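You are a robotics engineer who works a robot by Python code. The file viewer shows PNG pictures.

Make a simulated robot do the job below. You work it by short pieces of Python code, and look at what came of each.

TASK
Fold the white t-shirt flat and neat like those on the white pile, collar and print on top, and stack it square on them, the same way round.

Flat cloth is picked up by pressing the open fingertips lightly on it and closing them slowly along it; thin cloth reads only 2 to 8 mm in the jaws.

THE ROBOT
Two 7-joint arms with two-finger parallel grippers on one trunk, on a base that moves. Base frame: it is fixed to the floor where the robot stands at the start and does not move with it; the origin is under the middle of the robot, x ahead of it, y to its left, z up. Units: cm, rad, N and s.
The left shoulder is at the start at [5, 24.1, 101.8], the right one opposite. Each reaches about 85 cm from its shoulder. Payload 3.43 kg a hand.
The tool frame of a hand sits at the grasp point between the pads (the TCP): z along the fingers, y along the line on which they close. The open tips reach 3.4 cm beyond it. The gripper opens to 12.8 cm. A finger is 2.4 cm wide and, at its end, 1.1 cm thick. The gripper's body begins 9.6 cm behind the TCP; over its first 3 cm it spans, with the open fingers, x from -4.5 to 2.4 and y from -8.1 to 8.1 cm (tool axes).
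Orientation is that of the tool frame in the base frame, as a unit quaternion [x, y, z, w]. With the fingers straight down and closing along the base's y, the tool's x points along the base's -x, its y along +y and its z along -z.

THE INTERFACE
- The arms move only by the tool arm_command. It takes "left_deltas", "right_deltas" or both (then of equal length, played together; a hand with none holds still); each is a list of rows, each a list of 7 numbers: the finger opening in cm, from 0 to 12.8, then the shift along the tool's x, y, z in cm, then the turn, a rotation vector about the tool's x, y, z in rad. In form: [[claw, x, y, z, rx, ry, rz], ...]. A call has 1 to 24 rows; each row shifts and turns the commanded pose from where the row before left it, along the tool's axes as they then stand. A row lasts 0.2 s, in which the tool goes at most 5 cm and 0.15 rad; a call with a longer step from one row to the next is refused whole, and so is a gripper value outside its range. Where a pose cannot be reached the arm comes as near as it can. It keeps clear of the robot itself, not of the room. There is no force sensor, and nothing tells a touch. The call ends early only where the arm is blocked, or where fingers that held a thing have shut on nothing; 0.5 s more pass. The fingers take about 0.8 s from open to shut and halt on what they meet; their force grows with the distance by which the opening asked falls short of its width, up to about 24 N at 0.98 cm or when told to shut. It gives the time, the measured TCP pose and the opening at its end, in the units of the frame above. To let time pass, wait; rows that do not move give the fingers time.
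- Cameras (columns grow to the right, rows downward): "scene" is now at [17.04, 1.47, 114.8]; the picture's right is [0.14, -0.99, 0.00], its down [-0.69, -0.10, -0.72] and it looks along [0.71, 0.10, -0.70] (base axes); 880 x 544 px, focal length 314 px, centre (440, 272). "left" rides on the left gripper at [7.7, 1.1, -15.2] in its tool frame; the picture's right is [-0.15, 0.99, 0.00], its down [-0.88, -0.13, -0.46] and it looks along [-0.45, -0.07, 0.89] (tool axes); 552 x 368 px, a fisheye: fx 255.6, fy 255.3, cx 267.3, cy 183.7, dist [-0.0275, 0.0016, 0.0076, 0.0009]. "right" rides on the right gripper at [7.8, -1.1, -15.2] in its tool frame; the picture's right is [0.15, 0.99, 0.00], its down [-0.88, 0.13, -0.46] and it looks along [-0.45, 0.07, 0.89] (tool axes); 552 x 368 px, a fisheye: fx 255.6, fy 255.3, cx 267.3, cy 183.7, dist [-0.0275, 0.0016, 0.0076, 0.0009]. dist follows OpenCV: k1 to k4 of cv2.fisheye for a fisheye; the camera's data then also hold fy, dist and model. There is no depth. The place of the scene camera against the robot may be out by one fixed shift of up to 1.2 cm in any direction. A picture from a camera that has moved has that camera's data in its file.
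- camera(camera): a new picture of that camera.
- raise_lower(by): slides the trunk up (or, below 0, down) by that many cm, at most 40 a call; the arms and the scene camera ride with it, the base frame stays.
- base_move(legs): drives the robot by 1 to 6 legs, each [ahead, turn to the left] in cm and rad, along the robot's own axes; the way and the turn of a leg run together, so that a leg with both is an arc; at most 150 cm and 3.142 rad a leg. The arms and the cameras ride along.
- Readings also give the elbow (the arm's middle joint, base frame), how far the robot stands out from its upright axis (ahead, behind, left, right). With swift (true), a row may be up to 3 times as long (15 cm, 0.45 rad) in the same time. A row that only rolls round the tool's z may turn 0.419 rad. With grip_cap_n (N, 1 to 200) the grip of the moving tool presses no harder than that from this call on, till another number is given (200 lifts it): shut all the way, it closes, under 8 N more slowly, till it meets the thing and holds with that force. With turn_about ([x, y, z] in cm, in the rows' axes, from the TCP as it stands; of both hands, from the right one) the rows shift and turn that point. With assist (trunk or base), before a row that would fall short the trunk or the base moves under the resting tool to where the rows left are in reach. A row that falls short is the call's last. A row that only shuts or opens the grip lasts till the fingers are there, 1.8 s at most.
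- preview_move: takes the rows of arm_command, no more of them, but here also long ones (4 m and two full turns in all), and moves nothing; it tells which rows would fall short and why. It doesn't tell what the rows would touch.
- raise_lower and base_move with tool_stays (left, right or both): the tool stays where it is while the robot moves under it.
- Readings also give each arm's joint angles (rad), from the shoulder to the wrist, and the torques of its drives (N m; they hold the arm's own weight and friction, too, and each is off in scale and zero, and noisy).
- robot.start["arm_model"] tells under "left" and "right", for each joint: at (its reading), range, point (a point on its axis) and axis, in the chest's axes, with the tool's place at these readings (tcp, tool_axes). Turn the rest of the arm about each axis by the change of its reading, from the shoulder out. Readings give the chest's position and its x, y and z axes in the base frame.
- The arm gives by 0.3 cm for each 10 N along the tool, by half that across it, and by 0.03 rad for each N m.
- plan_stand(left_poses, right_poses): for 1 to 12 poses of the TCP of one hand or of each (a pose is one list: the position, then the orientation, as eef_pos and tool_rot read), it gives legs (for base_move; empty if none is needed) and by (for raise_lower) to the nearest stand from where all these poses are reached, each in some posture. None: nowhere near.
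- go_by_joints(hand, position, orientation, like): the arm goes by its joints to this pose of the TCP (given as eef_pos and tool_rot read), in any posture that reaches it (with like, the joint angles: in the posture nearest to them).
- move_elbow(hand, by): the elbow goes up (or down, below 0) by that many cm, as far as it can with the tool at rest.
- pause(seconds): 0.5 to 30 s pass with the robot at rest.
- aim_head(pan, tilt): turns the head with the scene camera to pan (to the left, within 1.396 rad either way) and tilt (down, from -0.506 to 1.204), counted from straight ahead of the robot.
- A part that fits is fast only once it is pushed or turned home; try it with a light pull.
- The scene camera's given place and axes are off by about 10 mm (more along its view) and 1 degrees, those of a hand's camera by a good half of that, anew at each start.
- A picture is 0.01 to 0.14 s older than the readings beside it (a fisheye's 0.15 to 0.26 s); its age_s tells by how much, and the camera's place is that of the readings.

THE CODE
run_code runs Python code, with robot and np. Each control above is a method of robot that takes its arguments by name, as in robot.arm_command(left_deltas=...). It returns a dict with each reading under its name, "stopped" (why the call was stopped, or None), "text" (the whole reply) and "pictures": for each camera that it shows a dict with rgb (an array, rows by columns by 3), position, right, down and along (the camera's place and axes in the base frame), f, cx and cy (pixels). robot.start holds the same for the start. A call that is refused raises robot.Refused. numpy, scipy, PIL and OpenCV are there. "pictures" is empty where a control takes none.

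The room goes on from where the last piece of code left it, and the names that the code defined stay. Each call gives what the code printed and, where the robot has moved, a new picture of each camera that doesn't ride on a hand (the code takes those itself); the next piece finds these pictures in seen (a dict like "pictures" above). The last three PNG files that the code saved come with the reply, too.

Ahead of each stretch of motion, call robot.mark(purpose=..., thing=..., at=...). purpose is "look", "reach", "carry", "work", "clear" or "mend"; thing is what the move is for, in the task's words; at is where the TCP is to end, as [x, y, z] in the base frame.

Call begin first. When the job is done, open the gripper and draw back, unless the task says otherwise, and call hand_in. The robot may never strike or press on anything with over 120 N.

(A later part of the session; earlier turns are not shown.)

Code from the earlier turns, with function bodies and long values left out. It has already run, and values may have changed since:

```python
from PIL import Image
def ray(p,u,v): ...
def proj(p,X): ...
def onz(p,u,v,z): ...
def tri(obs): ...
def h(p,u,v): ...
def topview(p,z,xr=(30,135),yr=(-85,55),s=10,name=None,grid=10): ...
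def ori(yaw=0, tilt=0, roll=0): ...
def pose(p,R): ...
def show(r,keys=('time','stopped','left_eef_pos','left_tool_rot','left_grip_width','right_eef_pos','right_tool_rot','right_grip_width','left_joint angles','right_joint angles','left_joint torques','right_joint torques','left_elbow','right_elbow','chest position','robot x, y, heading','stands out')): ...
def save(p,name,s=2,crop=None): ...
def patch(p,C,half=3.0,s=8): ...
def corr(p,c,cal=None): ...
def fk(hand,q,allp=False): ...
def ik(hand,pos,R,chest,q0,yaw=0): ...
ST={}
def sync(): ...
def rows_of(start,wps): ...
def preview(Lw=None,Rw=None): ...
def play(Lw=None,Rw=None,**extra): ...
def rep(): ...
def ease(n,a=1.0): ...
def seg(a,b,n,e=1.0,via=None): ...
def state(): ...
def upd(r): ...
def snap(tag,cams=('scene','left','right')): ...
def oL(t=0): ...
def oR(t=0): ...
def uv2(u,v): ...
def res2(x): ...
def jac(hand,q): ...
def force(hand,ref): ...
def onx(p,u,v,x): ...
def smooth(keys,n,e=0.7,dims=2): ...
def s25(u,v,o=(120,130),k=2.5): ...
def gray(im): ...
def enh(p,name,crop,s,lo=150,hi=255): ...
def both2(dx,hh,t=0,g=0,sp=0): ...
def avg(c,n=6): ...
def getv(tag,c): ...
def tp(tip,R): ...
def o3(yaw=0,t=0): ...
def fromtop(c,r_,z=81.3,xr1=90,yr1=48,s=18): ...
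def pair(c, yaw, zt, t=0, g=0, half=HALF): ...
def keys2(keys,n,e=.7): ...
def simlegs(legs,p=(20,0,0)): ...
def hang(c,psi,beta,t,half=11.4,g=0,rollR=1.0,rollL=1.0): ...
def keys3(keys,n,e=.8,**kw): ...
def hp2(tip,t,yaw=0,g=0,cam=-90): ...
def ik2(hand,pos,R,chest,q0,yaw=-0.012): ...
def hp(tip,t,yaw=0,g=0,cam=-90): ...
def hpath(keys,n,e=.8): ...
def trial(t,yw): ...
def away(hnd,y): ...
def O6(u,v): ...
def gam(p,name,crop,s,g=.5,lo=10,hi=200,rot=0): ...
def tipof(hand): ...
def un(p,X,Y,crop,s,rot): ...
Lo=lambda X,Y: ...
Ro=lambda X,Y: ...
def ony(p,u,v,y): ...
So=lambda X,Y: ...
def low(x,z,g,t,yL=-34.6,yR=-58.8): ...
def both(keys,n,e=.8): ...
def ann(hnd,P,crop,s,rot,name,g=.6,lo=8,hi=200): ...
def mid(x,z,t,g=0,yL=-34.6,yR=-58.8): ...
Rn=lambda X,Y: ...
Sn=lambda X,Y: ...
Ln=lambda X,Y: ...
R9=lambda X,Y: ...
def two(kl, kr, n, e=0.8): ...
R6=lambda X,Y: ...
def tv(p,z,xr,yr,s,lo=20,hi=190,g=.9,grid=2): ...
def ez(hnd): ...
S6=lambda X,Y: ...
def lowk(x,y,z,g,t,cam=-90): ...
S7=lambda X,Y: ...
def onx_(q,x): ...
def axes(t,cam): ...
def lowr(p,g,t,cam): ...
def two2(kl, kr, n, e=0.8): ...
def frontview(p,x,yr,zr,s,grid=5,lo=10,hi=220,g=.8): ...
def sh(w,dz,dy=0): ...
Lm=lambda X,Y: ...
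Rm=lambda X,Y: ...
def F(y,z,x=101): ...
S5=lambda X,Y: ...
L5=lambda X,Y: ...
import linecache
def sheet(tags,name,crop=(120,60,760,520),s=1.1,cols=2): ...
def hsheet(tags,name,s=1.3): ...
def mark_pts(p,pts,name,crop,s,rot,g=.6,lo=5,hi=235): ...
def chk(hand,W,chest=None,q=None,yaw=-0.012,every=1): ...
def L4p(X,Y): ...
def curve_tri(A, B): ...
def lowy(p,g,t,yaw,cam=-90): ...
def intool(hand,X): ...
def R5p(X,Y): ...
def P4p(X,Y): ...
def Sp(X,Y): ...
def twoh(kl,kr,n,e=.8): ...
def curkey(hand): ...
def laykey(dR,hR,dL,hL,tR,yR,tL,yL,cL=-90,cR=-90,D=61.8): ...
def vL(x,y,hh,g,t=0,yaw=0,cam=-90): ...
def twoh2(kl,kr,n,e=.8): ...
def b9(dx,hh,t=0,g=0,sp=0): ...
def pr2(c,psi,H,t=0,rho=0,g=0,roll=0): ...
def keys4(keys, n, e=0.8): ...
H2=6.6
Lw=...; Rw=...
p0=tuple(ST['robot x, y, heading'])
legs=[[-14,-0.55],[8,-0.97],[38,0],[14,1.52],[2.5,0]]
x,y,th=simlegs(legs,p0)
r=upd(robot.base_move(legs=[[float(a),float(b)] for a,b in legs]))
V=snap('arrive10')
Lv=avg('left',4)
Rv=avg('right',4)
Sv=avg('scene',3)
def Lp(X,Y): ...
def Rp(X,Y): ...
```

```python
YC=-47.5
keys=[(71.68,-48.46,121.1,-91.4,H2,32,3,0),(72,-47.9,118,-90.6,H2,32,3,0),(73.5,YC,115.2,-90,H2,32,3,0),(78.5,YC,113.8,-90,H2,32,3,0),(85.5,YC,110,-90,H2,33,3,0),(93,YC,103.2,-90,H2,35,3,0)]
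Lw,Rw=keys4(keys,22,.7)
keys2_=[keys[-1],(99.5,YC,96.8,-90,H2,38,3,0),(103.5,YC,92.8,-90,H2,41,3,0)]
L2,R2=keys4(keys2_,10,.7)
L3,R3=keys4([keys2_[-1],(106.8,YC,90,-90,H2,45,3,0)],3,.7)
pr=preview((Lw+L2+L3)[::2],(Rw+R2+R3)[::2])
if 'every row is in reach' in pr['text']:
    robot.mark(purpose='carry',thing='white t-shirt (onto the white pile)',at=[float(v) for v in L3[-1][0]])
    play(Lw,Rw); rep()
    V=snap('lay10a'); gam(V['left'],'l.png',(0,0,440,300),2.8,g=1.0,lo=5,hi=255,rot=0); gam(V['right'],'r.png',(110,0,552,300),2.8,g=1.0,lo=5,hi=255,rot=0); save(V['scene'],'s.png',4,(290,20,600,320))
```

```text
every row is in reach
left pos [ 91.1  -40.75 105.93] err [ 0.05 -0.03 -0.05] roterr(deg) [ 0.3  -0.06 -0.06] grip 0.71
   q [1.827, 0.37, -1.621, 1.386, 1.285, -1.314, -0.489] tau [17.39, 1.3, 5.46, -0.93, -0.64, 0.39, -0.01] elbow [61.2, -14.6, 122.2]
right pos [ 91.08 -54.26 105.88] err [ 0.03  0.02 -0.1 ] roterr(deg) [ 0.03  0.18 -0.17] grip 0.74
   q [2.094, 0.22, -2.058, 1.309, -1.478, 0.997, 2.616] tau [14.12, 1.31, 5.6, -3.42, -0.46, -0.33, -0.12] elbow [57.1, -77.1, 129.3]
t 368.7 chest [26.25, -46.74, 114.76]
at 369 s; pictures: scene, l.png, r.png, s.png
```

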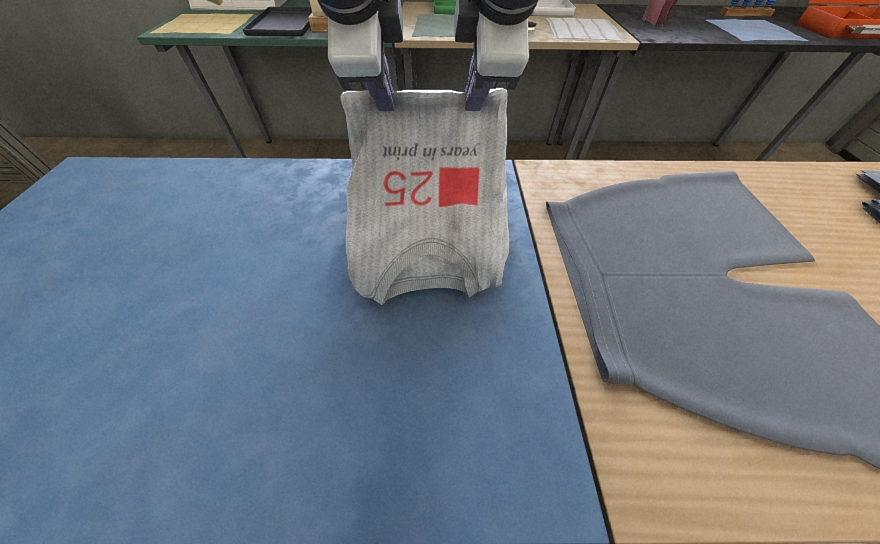

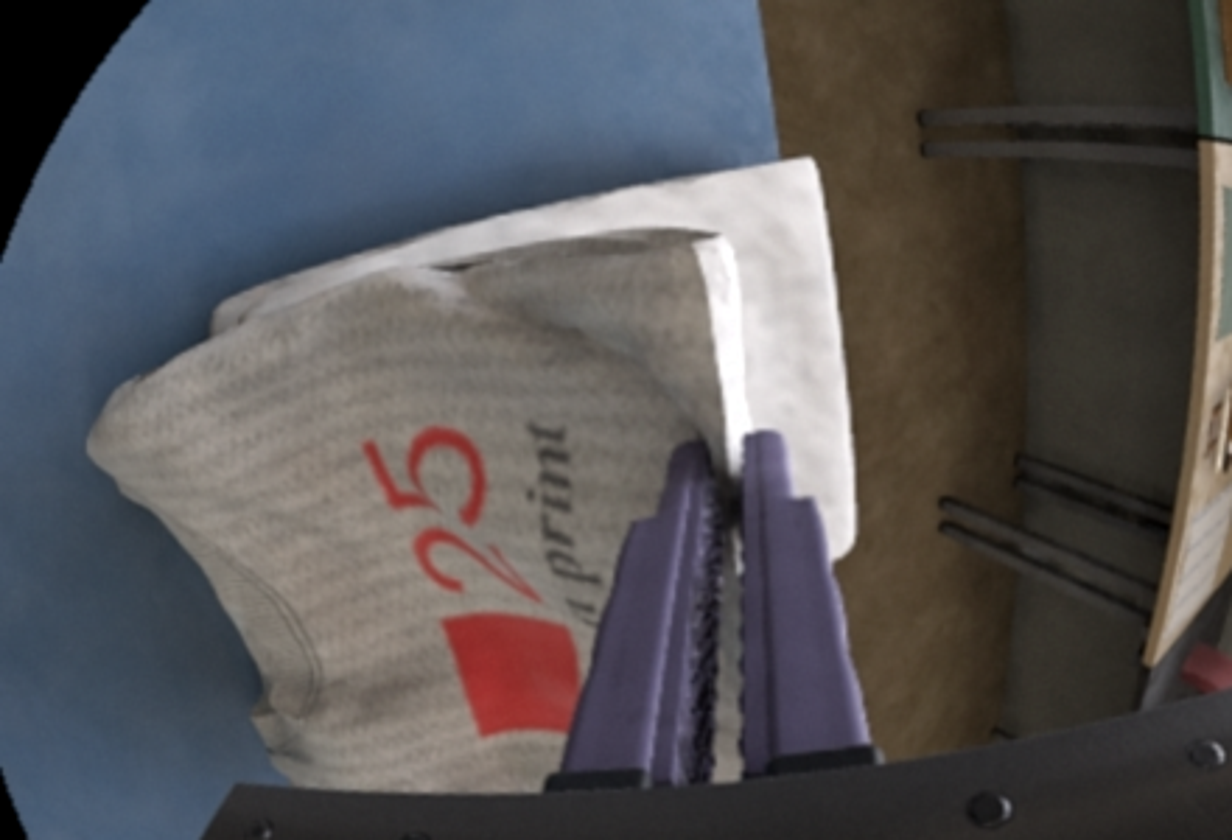

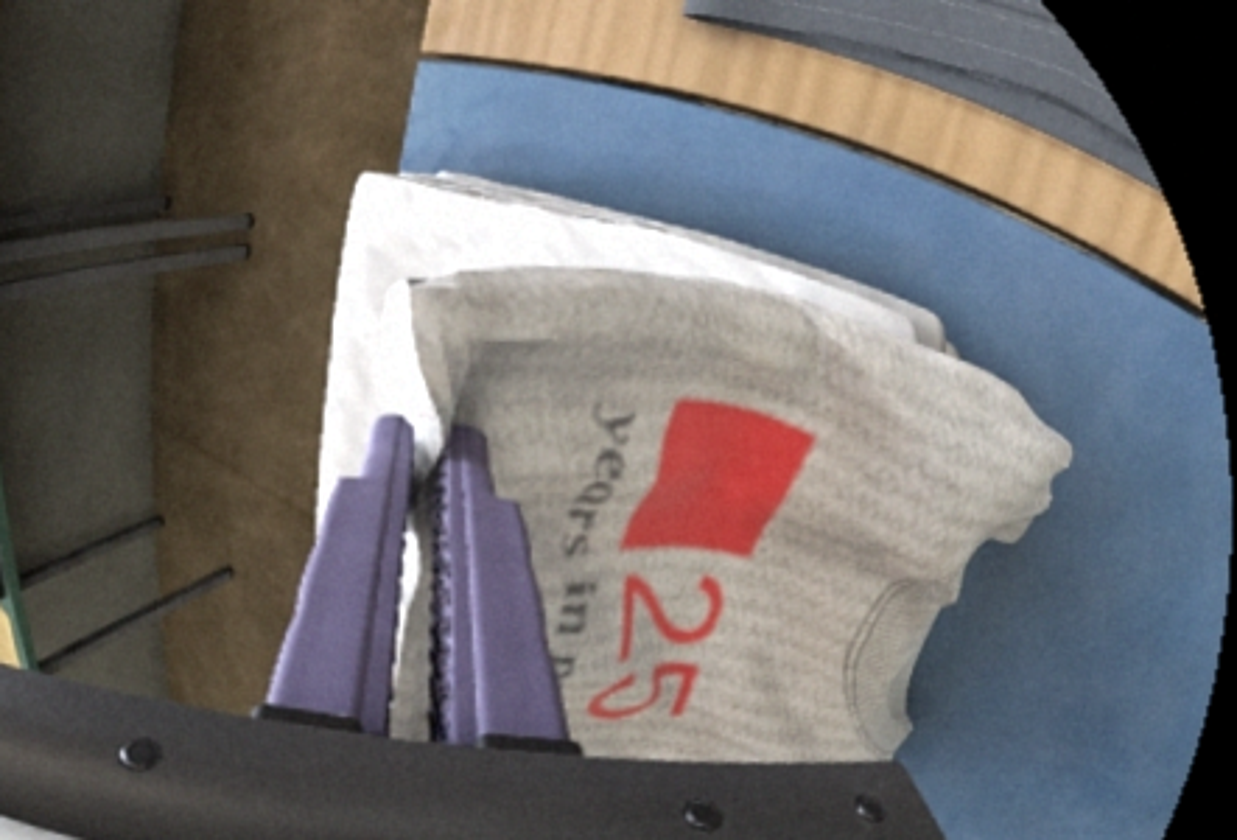

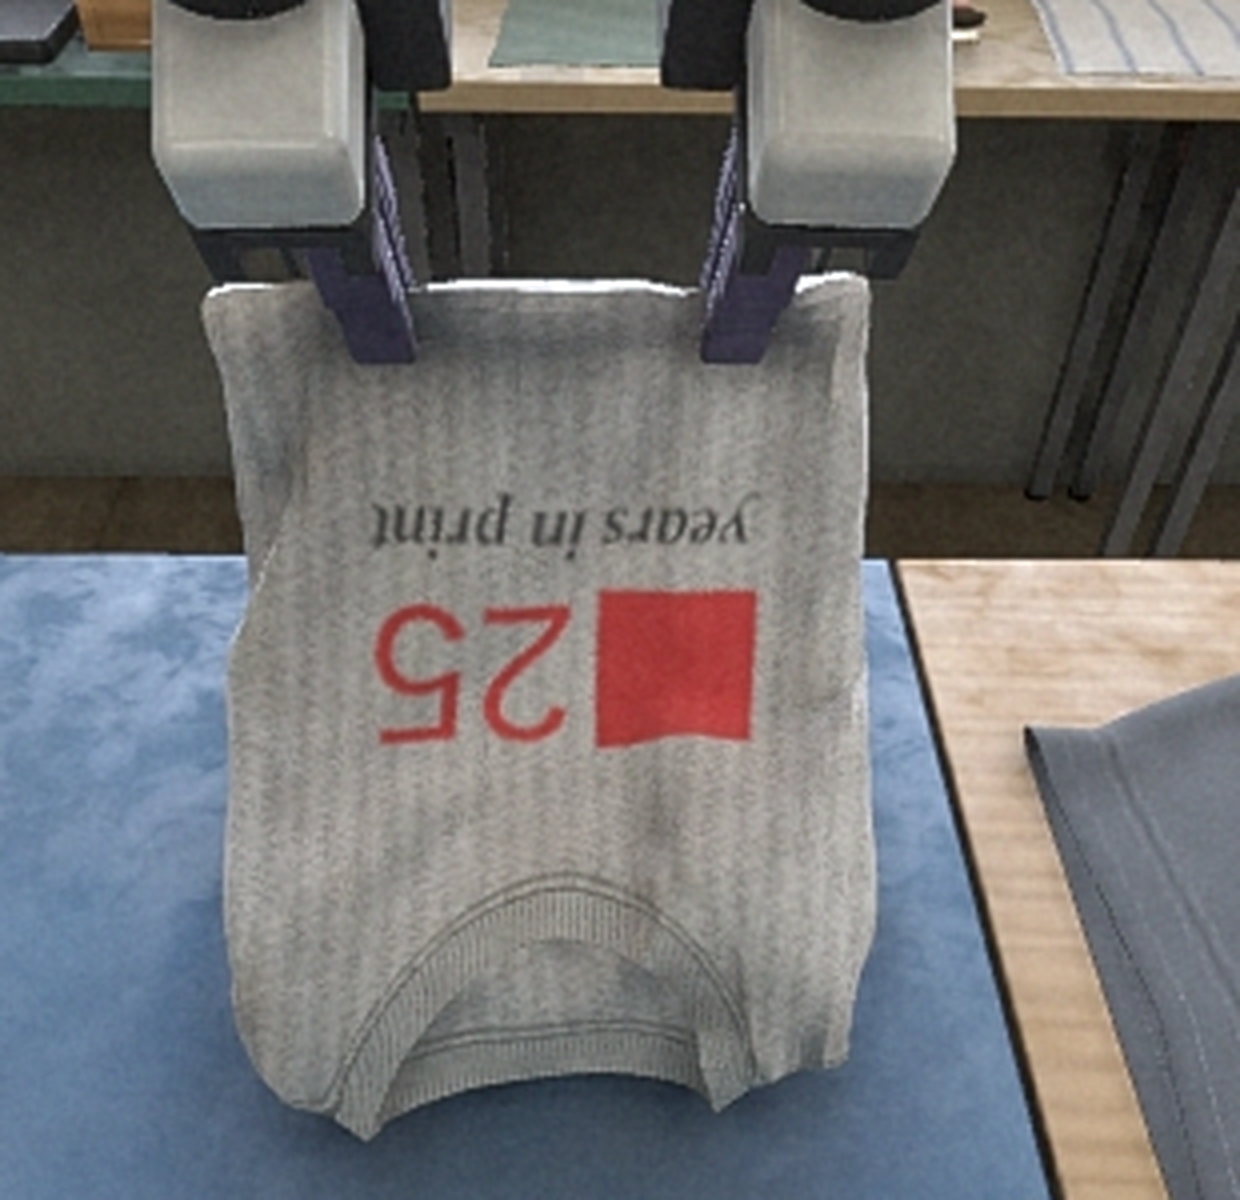

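```python
Lv=avg('left',3);Rv=avg('right',3);Sv=avg('scene',3)
def Lp(X,Y): return un(Lv,X,Y,(0,0,440,300),2.8,0)
def Rp(X,Y): return un(Rv,X,Y,(110,0,552,300),2.8,0)
def Sp(X,Y): return (Sv,X/4+290-.5,Y/4+20-.5)
print('sh R',tri([Sp(847,1062),Rp(1070,458)]),'col R',tri([Sp(718,1110),Rp(1012,542)]),tri([Sp(718,1110),Lp(252,717)]))
print('sh L',tri([Sp(295,1107),Lp(88,445)]),'col L',tri([Sp(368,1140),Rp(912,730)]))
print('ridge L',tri([Sp(207,292),Lp(700,237)]),'ridge R',tri([Sp(866,282),Rp(408,283)]))
print('sq',tri([Sp(750,738),Rp(815,435)]),tri([Sp(596,746),Rp(753,556),Lp(442,618)]),'5',tri([Sp(382,742),Lp(363,445)]))
print('collar front',tri([Sp(565,875),Rp(845,660)]))
```

```text
sh R (array([ 71.45, -58.31,  84.67]), [0.25, 0.25]) col R (array([ 71.31, -53.01,  81.89]), [0.65, 0.65]) (array([ 71.18, -53.75,  81.78]), [0.17, 0.17])
sh L (array([ 70.79, -36.16,  82.9 ]), [0.23, 0.23]) col L (array([ 70.5 , -39.03,  80.91]), [0.05, 0.05])
ridge L (array([ 92.53, -34.35, 104.68]), [0.19, 0.19]) ridge R (array([ 93.49, -59.2 , 104.72]), [0.03, 0.03])
sq (array([ 83.78, -55.31,  90.75]), [0.04, 0.04]) (array([ 84.47, -48.91,  89.8 ]), [0.09, 0.14, 0.1]) 5 (array([ 84.21, -39.86,  90.44]), [0.07, 0.07])
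collar front (array([ 78.01, -46.81,  89.28]), [0.74, 0.74])
at 369 s; pictures: none, as the robot has not moved
```

```python
L2,R2=keys4([keys[-1],(99.5,YC,97.3,-90,H2,38,3,0),(104.5,YC,93,-90,H2,42,3,0)],13,.8)
pr=preview(L2,R2)
if 'every row is in reach' in pr['text']:
    play(L2,R2); rep()
    V=snap('lay10b'); Lv=avg('left',3);Rv=avg('right',3);Sv=avg('scene',3)
    gam(Lv,'l.png',(0,0,440,300),2.8,g=1.0,lo=5,hi=255,rot=0); gam(Rv,'r.png',(110,0,552,300),2.8,g=1.0,lo=5,hi=255,rot=0); save(Sv,'s.png',5,(310,80,560,320))
```

```text
every row is in reach
left pos [102.32 -40.68  95.44] err [ 0.09  0.04 -0.08] roterr(deg) [ 0.27  0.05 -0.13] grip 0.71
   q [1.593, 0.169, -1.696, 0.88, 1.133, -0.948, -0.658] tau [20.22, 1.23, 4.06, -0.26, -0.61, 0.56, -0.02] elbow [63.2, -20.7, 115.2]
right pos [102.24 -54.21  95.43] err [ 0.01  0.07 -0.09] roterr(deg) [ 0.13  0.14 -0.23] grip 0.74
   q [1.728, 0.005, -2.094, 0.74, -1.574, 0.756, 2.417] tau [16.69, 0.26, 3.93, -3.03, -0.4, -0.61, -0.15] elbow [61.2, -70.6, 118.6]
t 371.9 chest [26.27, -46.74, 114.72]
at 372 s; pictures: scene, l.png, r.png, s.png
```

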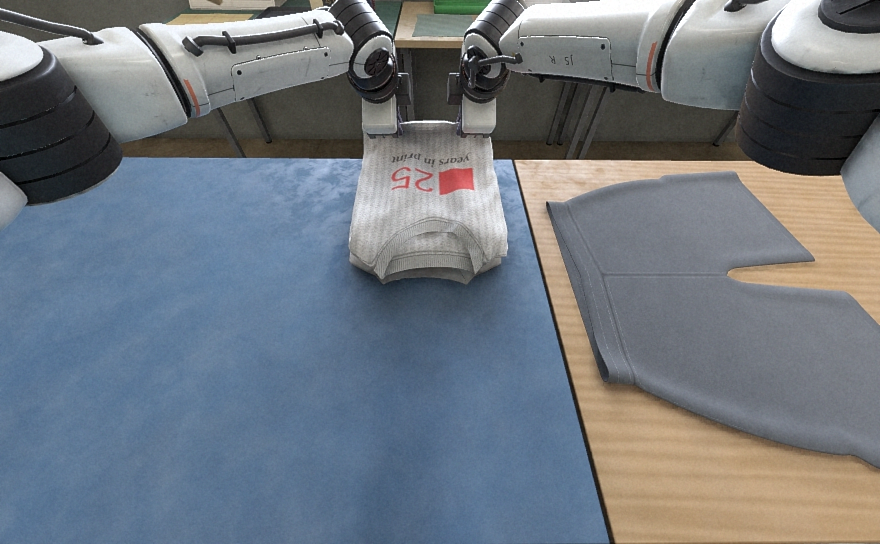

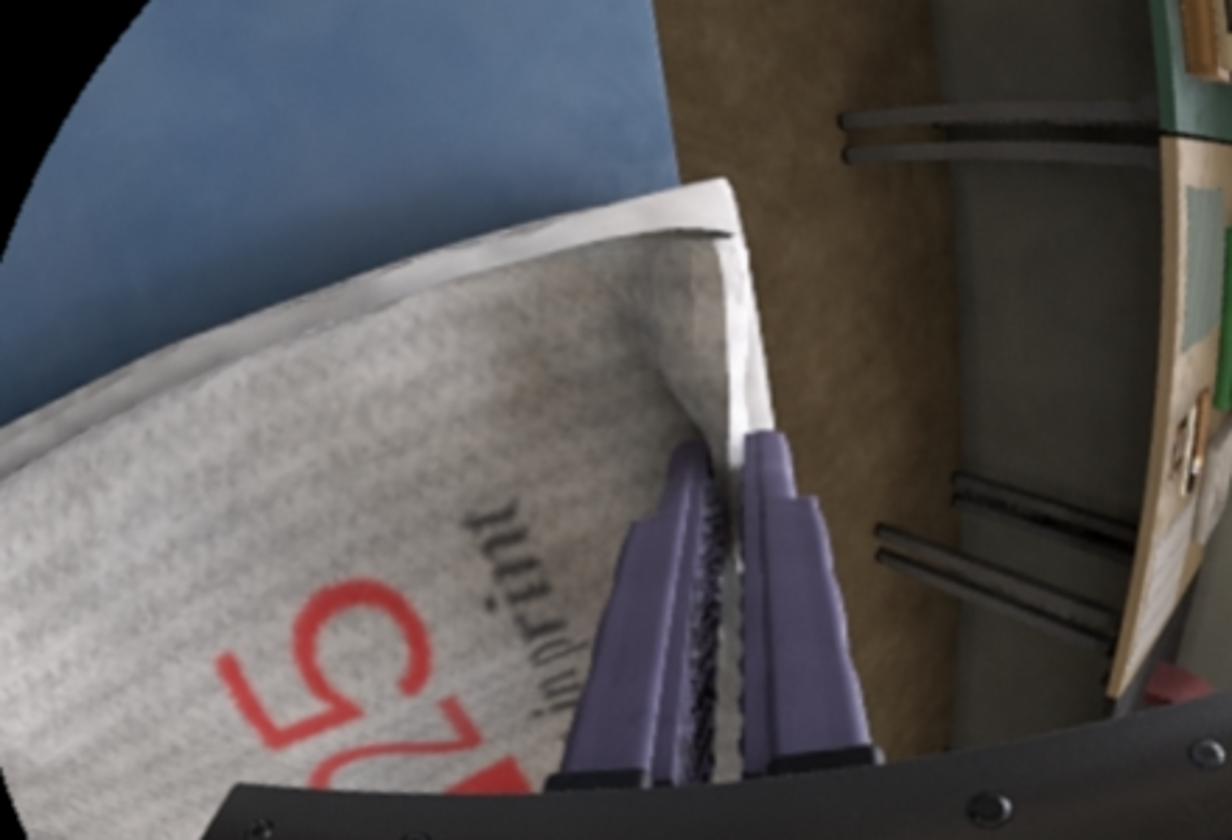

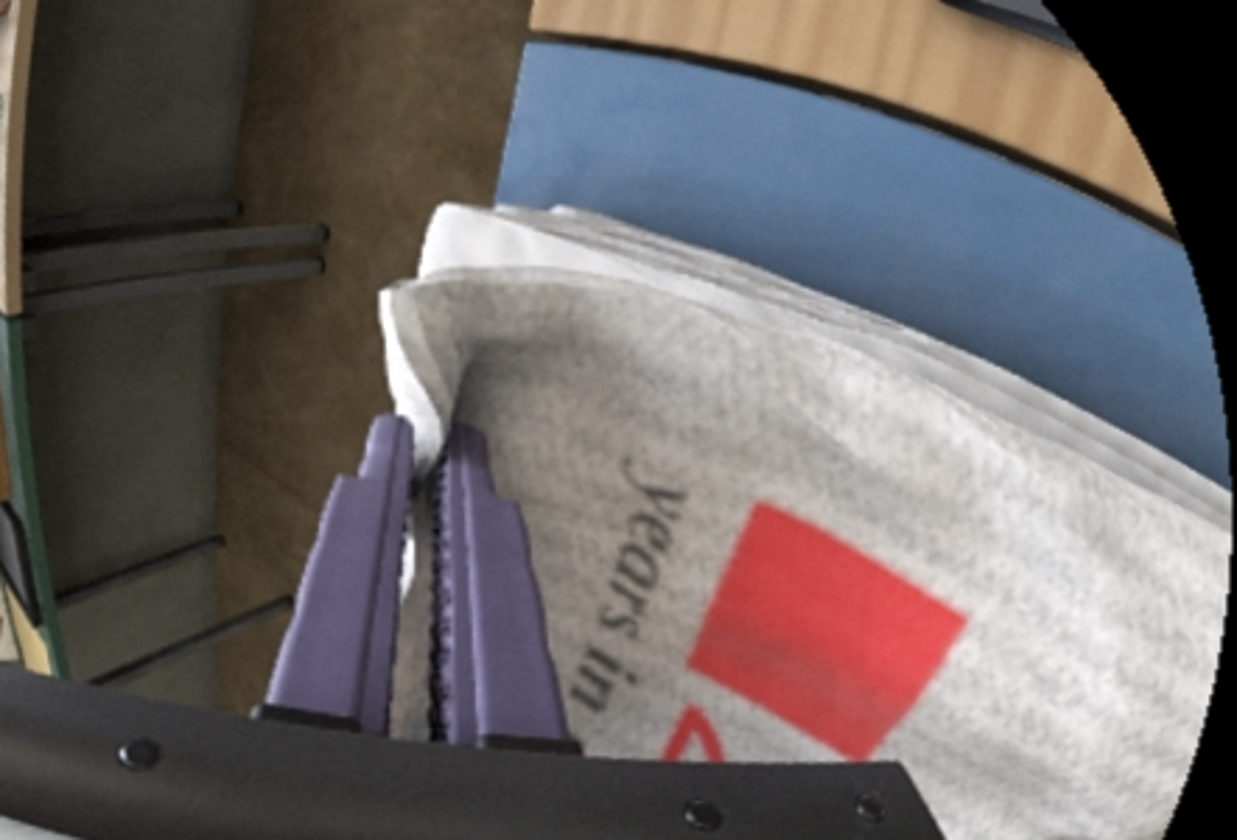

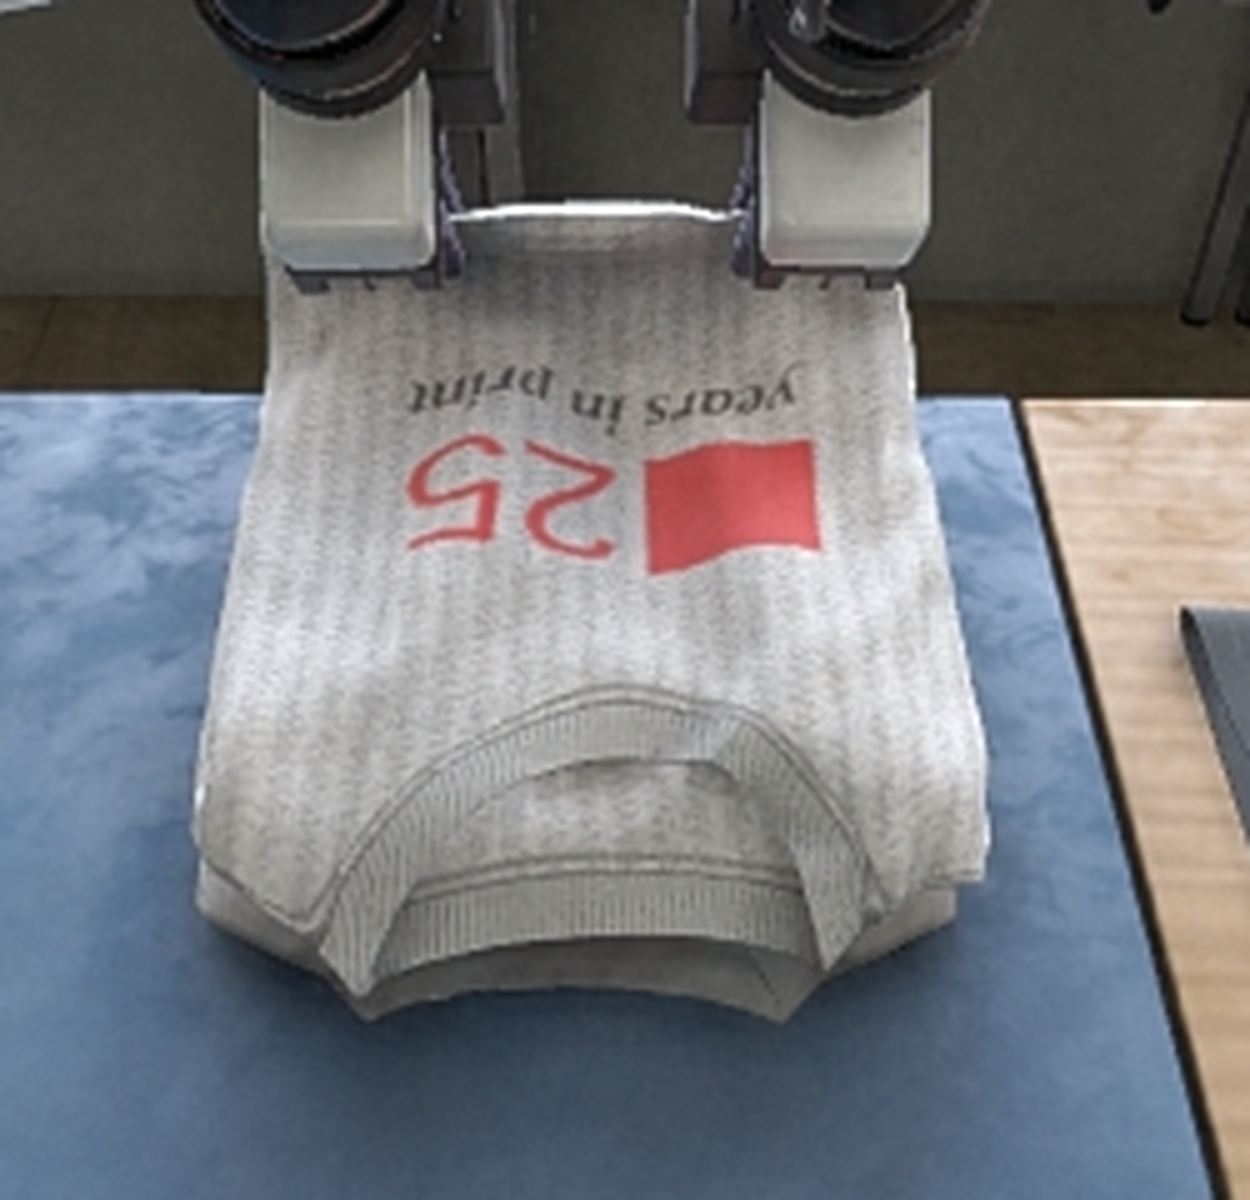

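```python
def Sp(X,Y): return (Sv,X/5+310-.5,Y/5+80-.5)
print('sq near R',tri([Sp(822,548),Rp(966,620)]),'far R',tri([Sp(813,438),Rp(758,502)]),'far L',tri([Sp(645,460),Rp(688,665),Lp(495,752)]))
print('5',tri([Sp(410,548),Lp(222,655)]))
print('ridge L',onx(*Lp(730,235),104),'ridge R',onx(*Rp(385,292),105))
for z in (83,84,85,86,87): print(z,'colL',onz(*Sp(362,993),z).round(1),'colR',onz(*Sp(830,972),z).round(1),'shL',onz(*Sp(197,835),z+1).round(1),'shR',onz(*Sp(985,880),z+1).round(1))
print('pile bottom tips',onz(*Sp(370,1022),80.4),onz(*Sp(783,1022),80.4))
gam(Lv,'l.png',(0,0,552,368),2.2,g=1.0,lo=5,hi=255,rot=0); gam(Rv,'r.png',(0,0,552,368),2.2,g=1.0,lo=5,hi=255,rot=0)
```

```text
sq near R (array([ 89.68, -55.43,  89.26]), [0.03, 0.03]) far R (array([ 96.22, -55.66,  89.48]), [0.05, 0.05]) far L (array([ 96.24, -49.07,  88.35]), [0.14, 0.21, 0.32])
5 (array([ 90.07, -40.39,  89.13]), [0.03, 0.03])
ridge L [104.   -34.12  95.2 ] ridge R [105.   -58.85  95.09]
83 colL [ 74.3 -39.1  83. ] colR [ 74.9 -54.9  83. ] shL [ 80.7 -32.9  84. ] shR [ 78.1 -60.6  84. ]
84 colL [ 73.6 -39.3  84. ] colR [ 74.1 -54.8  84. ] shL [ 79.8 -33.2  85. ] shR [ 77.2 -60.2  85. ]
85 colL [ 72.9 -39.5  85. ] colR [ 73.4 -54.6  85. ] shL [ 78.9 -33.6  86. ] shR [ 76.4 -59.9  86. ]
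86 colL [ 72.1 -39.7  86. ] colR [ 72.6 -54.4  86. ] shL [ 77.9 -33.9  87. ] shR [ 75.5 -59.6  87. ]
87 colL [ 71.4 -39.9  87. ] colR [ 71.9 -54.2  87. ] shL [ 77.  -34.3  88. ] shR [ 74.7 -59.3  88. ]
pile bottom tips [ 75.   -38.98  80.4 ] [ 74.69 -53.51  80.4 ]
at 372 s; pictures: l.png, r.png
```

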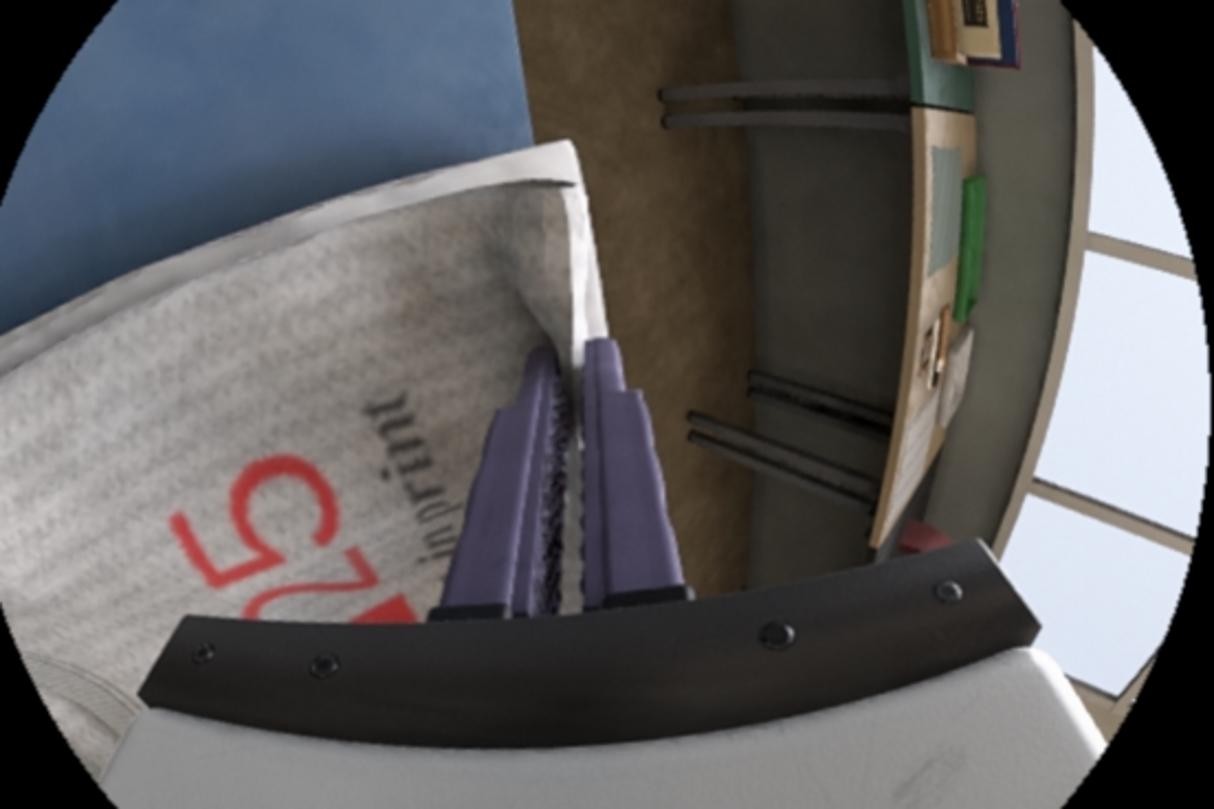

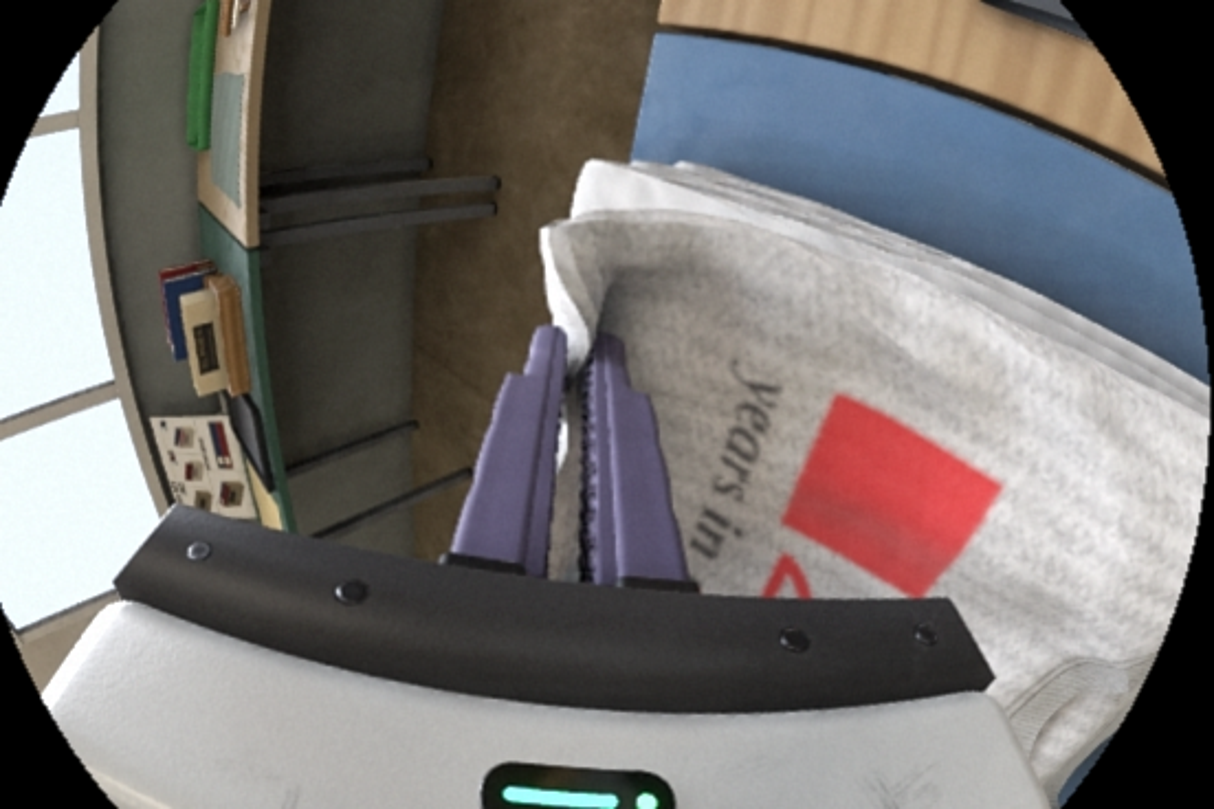

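```python
import inspect
rep()
p=robot.camera(camera="scene")['pictures']['scene']
from PIL import Image
Image.fromarray(p['rgb']).save('/tmp/s_now.png')
```

```text
left pos [102.32 -40.68  95.44] err [ 0.09  0.04 -0.08] roterr(deg) [ 0.27  0.05 -0.13] grip 0.71
   q [1.593, 0.169, -1.696, 0.88, 1.133, -0.948, -0.658] tau [20.22, 1.23, 4.06, -0.26, -0.61, 0.56, -0.02] elbow [63.2, -20.7, 115.2]
right pos [102.24 -54.21  95.43] err [ 0.01  0.07 -0.09] roterr(deg) [ 0.13  0.14 -0.23] grip 0.74
   q [1.728, 0.005, -2.094, 0.74, -1.574, 0.756, 2.417] tau [16.69, 0.26, 3.93, -3.03, -0.4, -0.61, -0.15] elbow [61.2, -70.6, 118.6]
t 371.9 chest [26.27, -46.74, 114.72]
at 372 s; pictures: s_now.png
```

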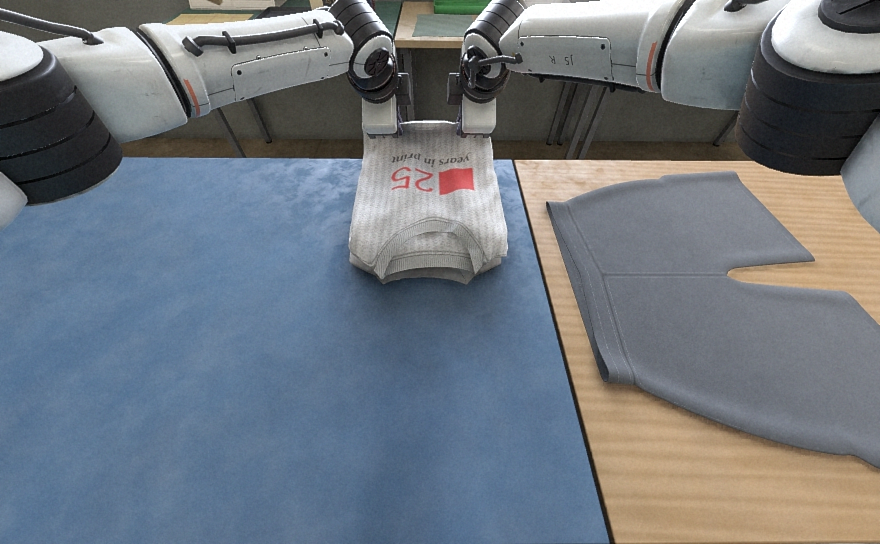

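```python
P=snap('pre_final')
gam(P['scene'],'/tmp/a.png',(310,80,560,320),4,g=.9,lo=10,hi=230)
im=np.concatenate([P['left']['rgb'],P['right']['rgb']],axis=1)
Image.fromarray(im).resize((im.shape[1]*3//2,im.shape[0]*3//2),Image.BICUBIC).save('/tmp/b.png')
Lw,Rw=keys4([(104.5,YC,93,-90,H2,42,3,0),(107.7,YC,90.8,-90,H2,48,3,0)],7,.8)
pr=preview(Lw,Rw)
print(Lw[-1][0],Rw[-1][0])
for nm,(p_,R_,g_) in (('L',Lw[-1]),('R',Rw[-1])):
    for pt in ([0,0,3.4],[-4.5,8.1,-9.6],[-4.5,-8.1,-9.6],[2.4,8.1,-9.6],[2.4,-8.1,-9.6],[0,1.5,3.4],[0,-1.5,3.4]):
        print(nm,pt,np.round(np.array(p_)+R_.apply(pt),1))
```

```text
every row is in reach
[105.18 -40.72  93.07] [105.18 -54.28  93.07]
L [0, 0, 3.4] [107.7 -40.9  90.8]
L [-4.5, 8.1, -9.6] [103.3 -44.7 105.7]
L [-4.5, -8.1, -9.6] [ 92.5 -44.7  93.6]
L [2.4, 8.1, -9.6] [103.6 -37.8 105.4]
L [2.4, -8.1, -9.6] [ 92.7 -37.8  93.4]
L [0, 1.5, 3.4] [108.7 -40.9  91.9]
L [0, -1.5, 3.4] [106.7 -40.9  89.7]
R [0, 0, 3.4] [107.7 -54.1  90.8]
R [-4.5, 8.1, -9.6] [ 92.5 -50.3  93.6]
R [-4.5, -8.1, -9.6] [103.3 -50.3 105.7]
R [2.4, 8.1, -9.6] [ 92.7 -57.2  93.4]
R [2.4, -8.1, -9.6] [103.6 -57.2 105.4]
R [0, 1.5, 3.4] [106.7 -54.1  89.7]
R [0, -1.5, 3.4] [108.7 -54.1  91.9]
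at 372 s; pictures: scene, a.png, b.png
```

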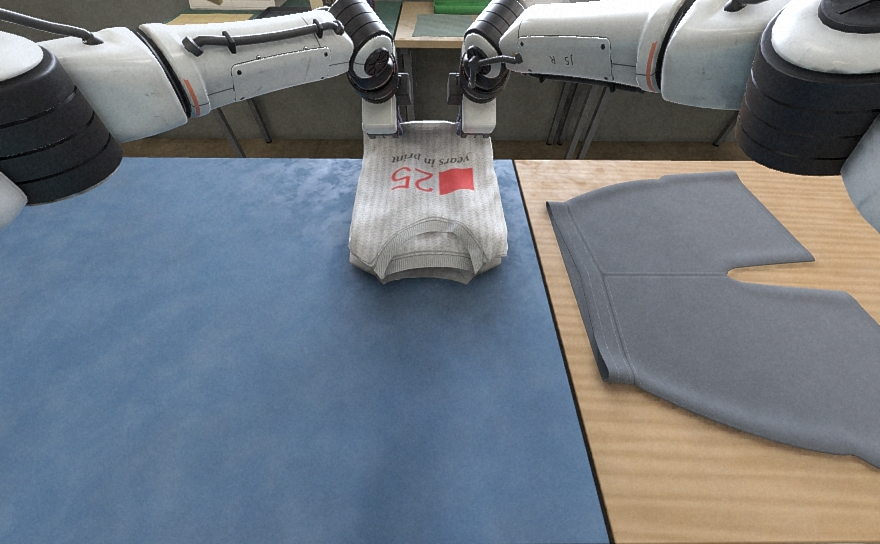

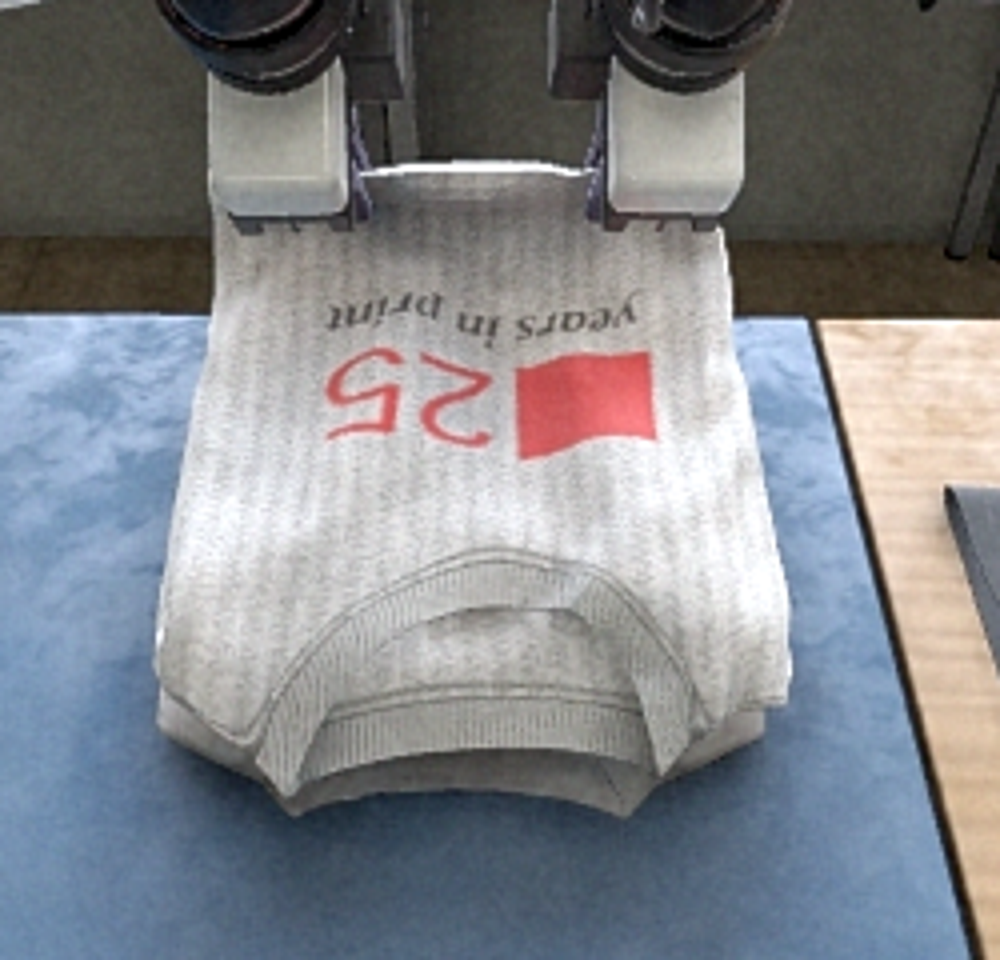

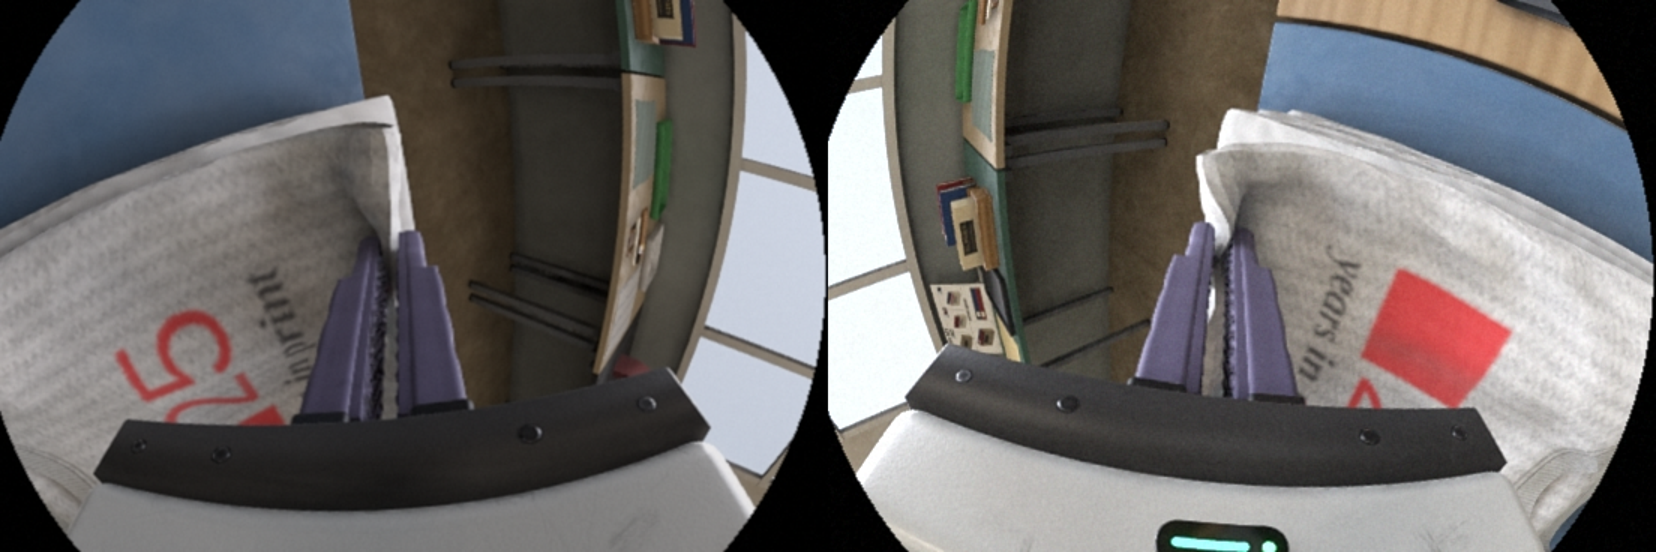

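```python
Lw,Rw=keys4([(104.5,YC,93,-90,H2,42,3,0),(108.2,YC,90.9,-90,H2,48,3,0)],8,.8)
pr=preview(Lw,Rw)
if 'every row is in reach' in pr['text']:
    robot.mark(purpose="carry",thing="folded white t-shirt onto the white pile",at=[float(v) for v in Rw[-1][0]])
    play(Lw,Rw); rep()
    P=snap('final_drag')
    gam(P['scene'],'/tmp/a.png',(310,80,560,320),4,g=.9,lo=10,hi=230)
    im=np.concatenate([P['left']['rgb'],P['right']['rgb']],axis=1)
    Image.fromarray(im).resize((im.shape[1]*3//2,im.shape[0]*3//2),Image.BICUBIC).save('/tmp/b.png')
```

```text
every row is in reach
left pos [105.74 -40.75  93.13] err [ 0.06 -0.03 -0.04] roterr(deg) [ 0.01  0.16 -0.26] grip 0.71
   q [1.517, 0.086, -1.709, 0.686, 1.049, -0.78, -0.674] tau [20.62, 1.14, 3.19, -0.14, -0.59, 0.62, 0.02] elbow [63.2, -23.3, 112.7]
right pos [105.69 -54.15  93.11] err [ 0.01  0.13 -0.06] roterr(deg) [ 0.    0.2  -0.18] grip 0.74
   q [1.59, -0.103, -2.096, 0.469, -1.604, 0.632, 2.334] tau [16.17, -0.44, 3.18, -3.44, -0.18, -0.53, -0.16] elbow [61.2, -67.3, 114.3]
t 374.2 chest [26.25, -46.74, 114.72]
at 374 s; pictures: scene, a.png, b.png
```

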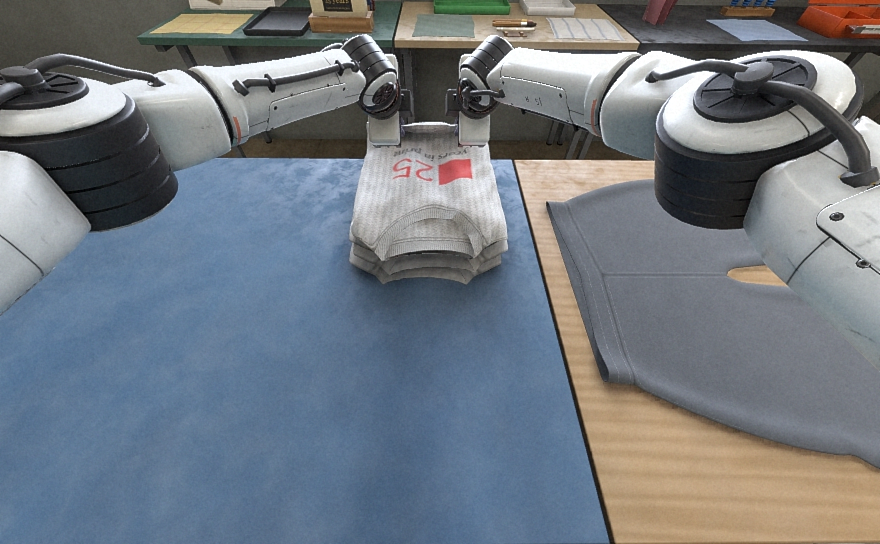

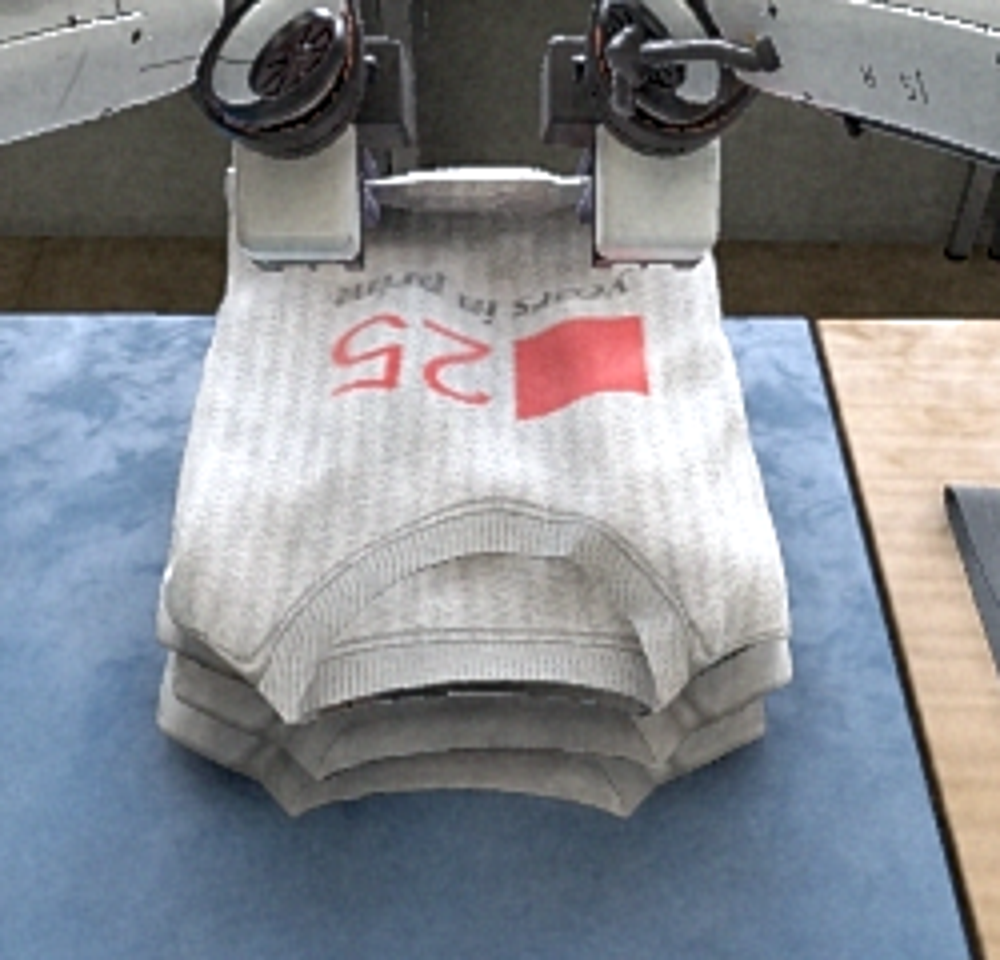

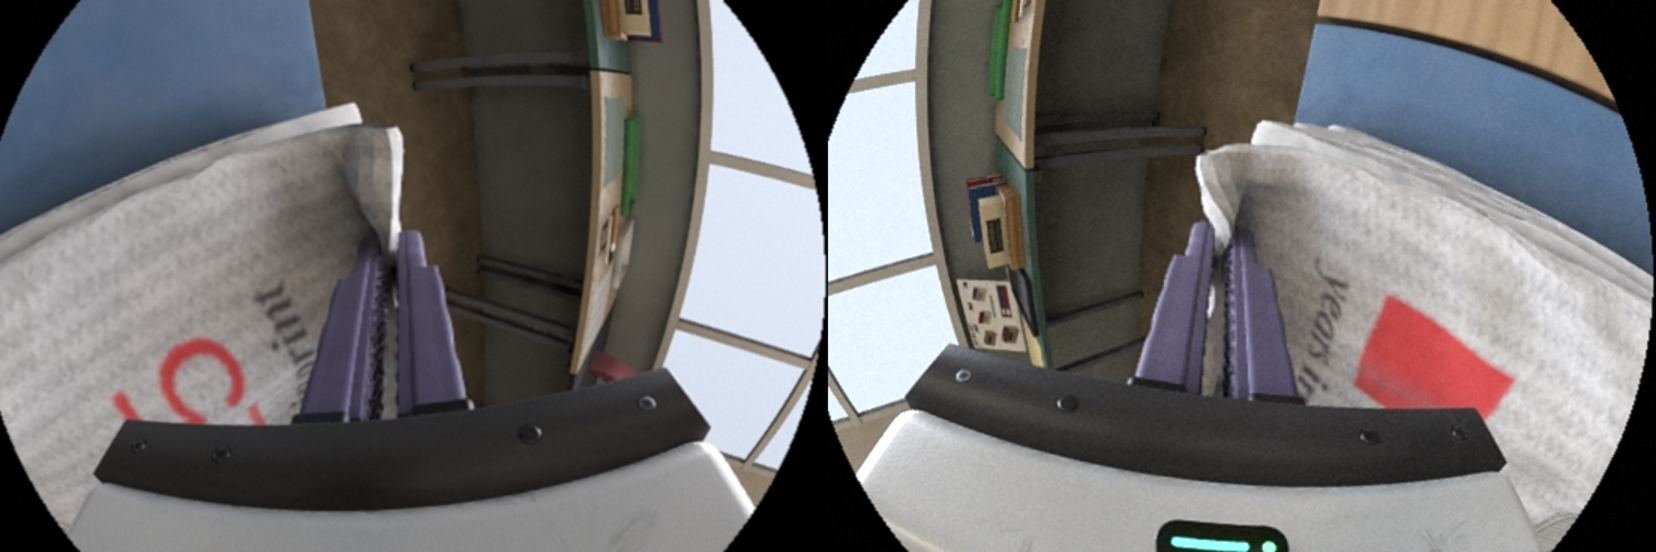

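```python
p=P['scene']
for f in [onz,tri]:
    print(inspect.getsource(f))
def cp(u,v): return (310+u/4,80+v/4)
for nm,uv,zs in [('tipL',cp(290,722),(85,86,87)),('tipR',cp(650,712),(85,86,87)),('pileTipL',cp(320,780),(82,83,84)),('pileTipR',cp(665,765),(82,83,84)),('botL',cp(295,815),(80.4,)),('botR',cp(625,817),(80.4,)),('shL',cp(165,615),(86,87,88)),('shR',cp(788,635),(86,87,88)),('sq',cp(518,420),(88,89)),('sq2',cp(648,395),(88,89))]:
    print(nm,[np.round(onz(p,uv,z),1).tolist() for z in zs])
```

```text
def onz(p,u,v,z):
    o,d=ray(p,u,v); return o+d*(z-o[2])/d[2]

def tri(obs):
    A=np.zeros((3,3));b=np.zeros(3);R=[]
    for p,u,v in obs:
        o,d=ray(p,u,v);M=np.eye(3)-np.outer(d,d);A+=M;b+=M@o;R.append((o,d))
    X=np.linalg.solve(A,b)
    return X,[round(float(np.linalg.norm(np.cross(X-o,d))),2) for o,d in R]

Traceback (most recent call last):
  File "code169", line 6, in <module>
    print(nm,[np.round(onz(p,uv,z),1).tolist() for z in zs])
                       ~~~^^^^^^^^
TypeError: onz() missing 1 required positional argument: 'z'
at 374 s; pictures: none, as the robot has not moved
```

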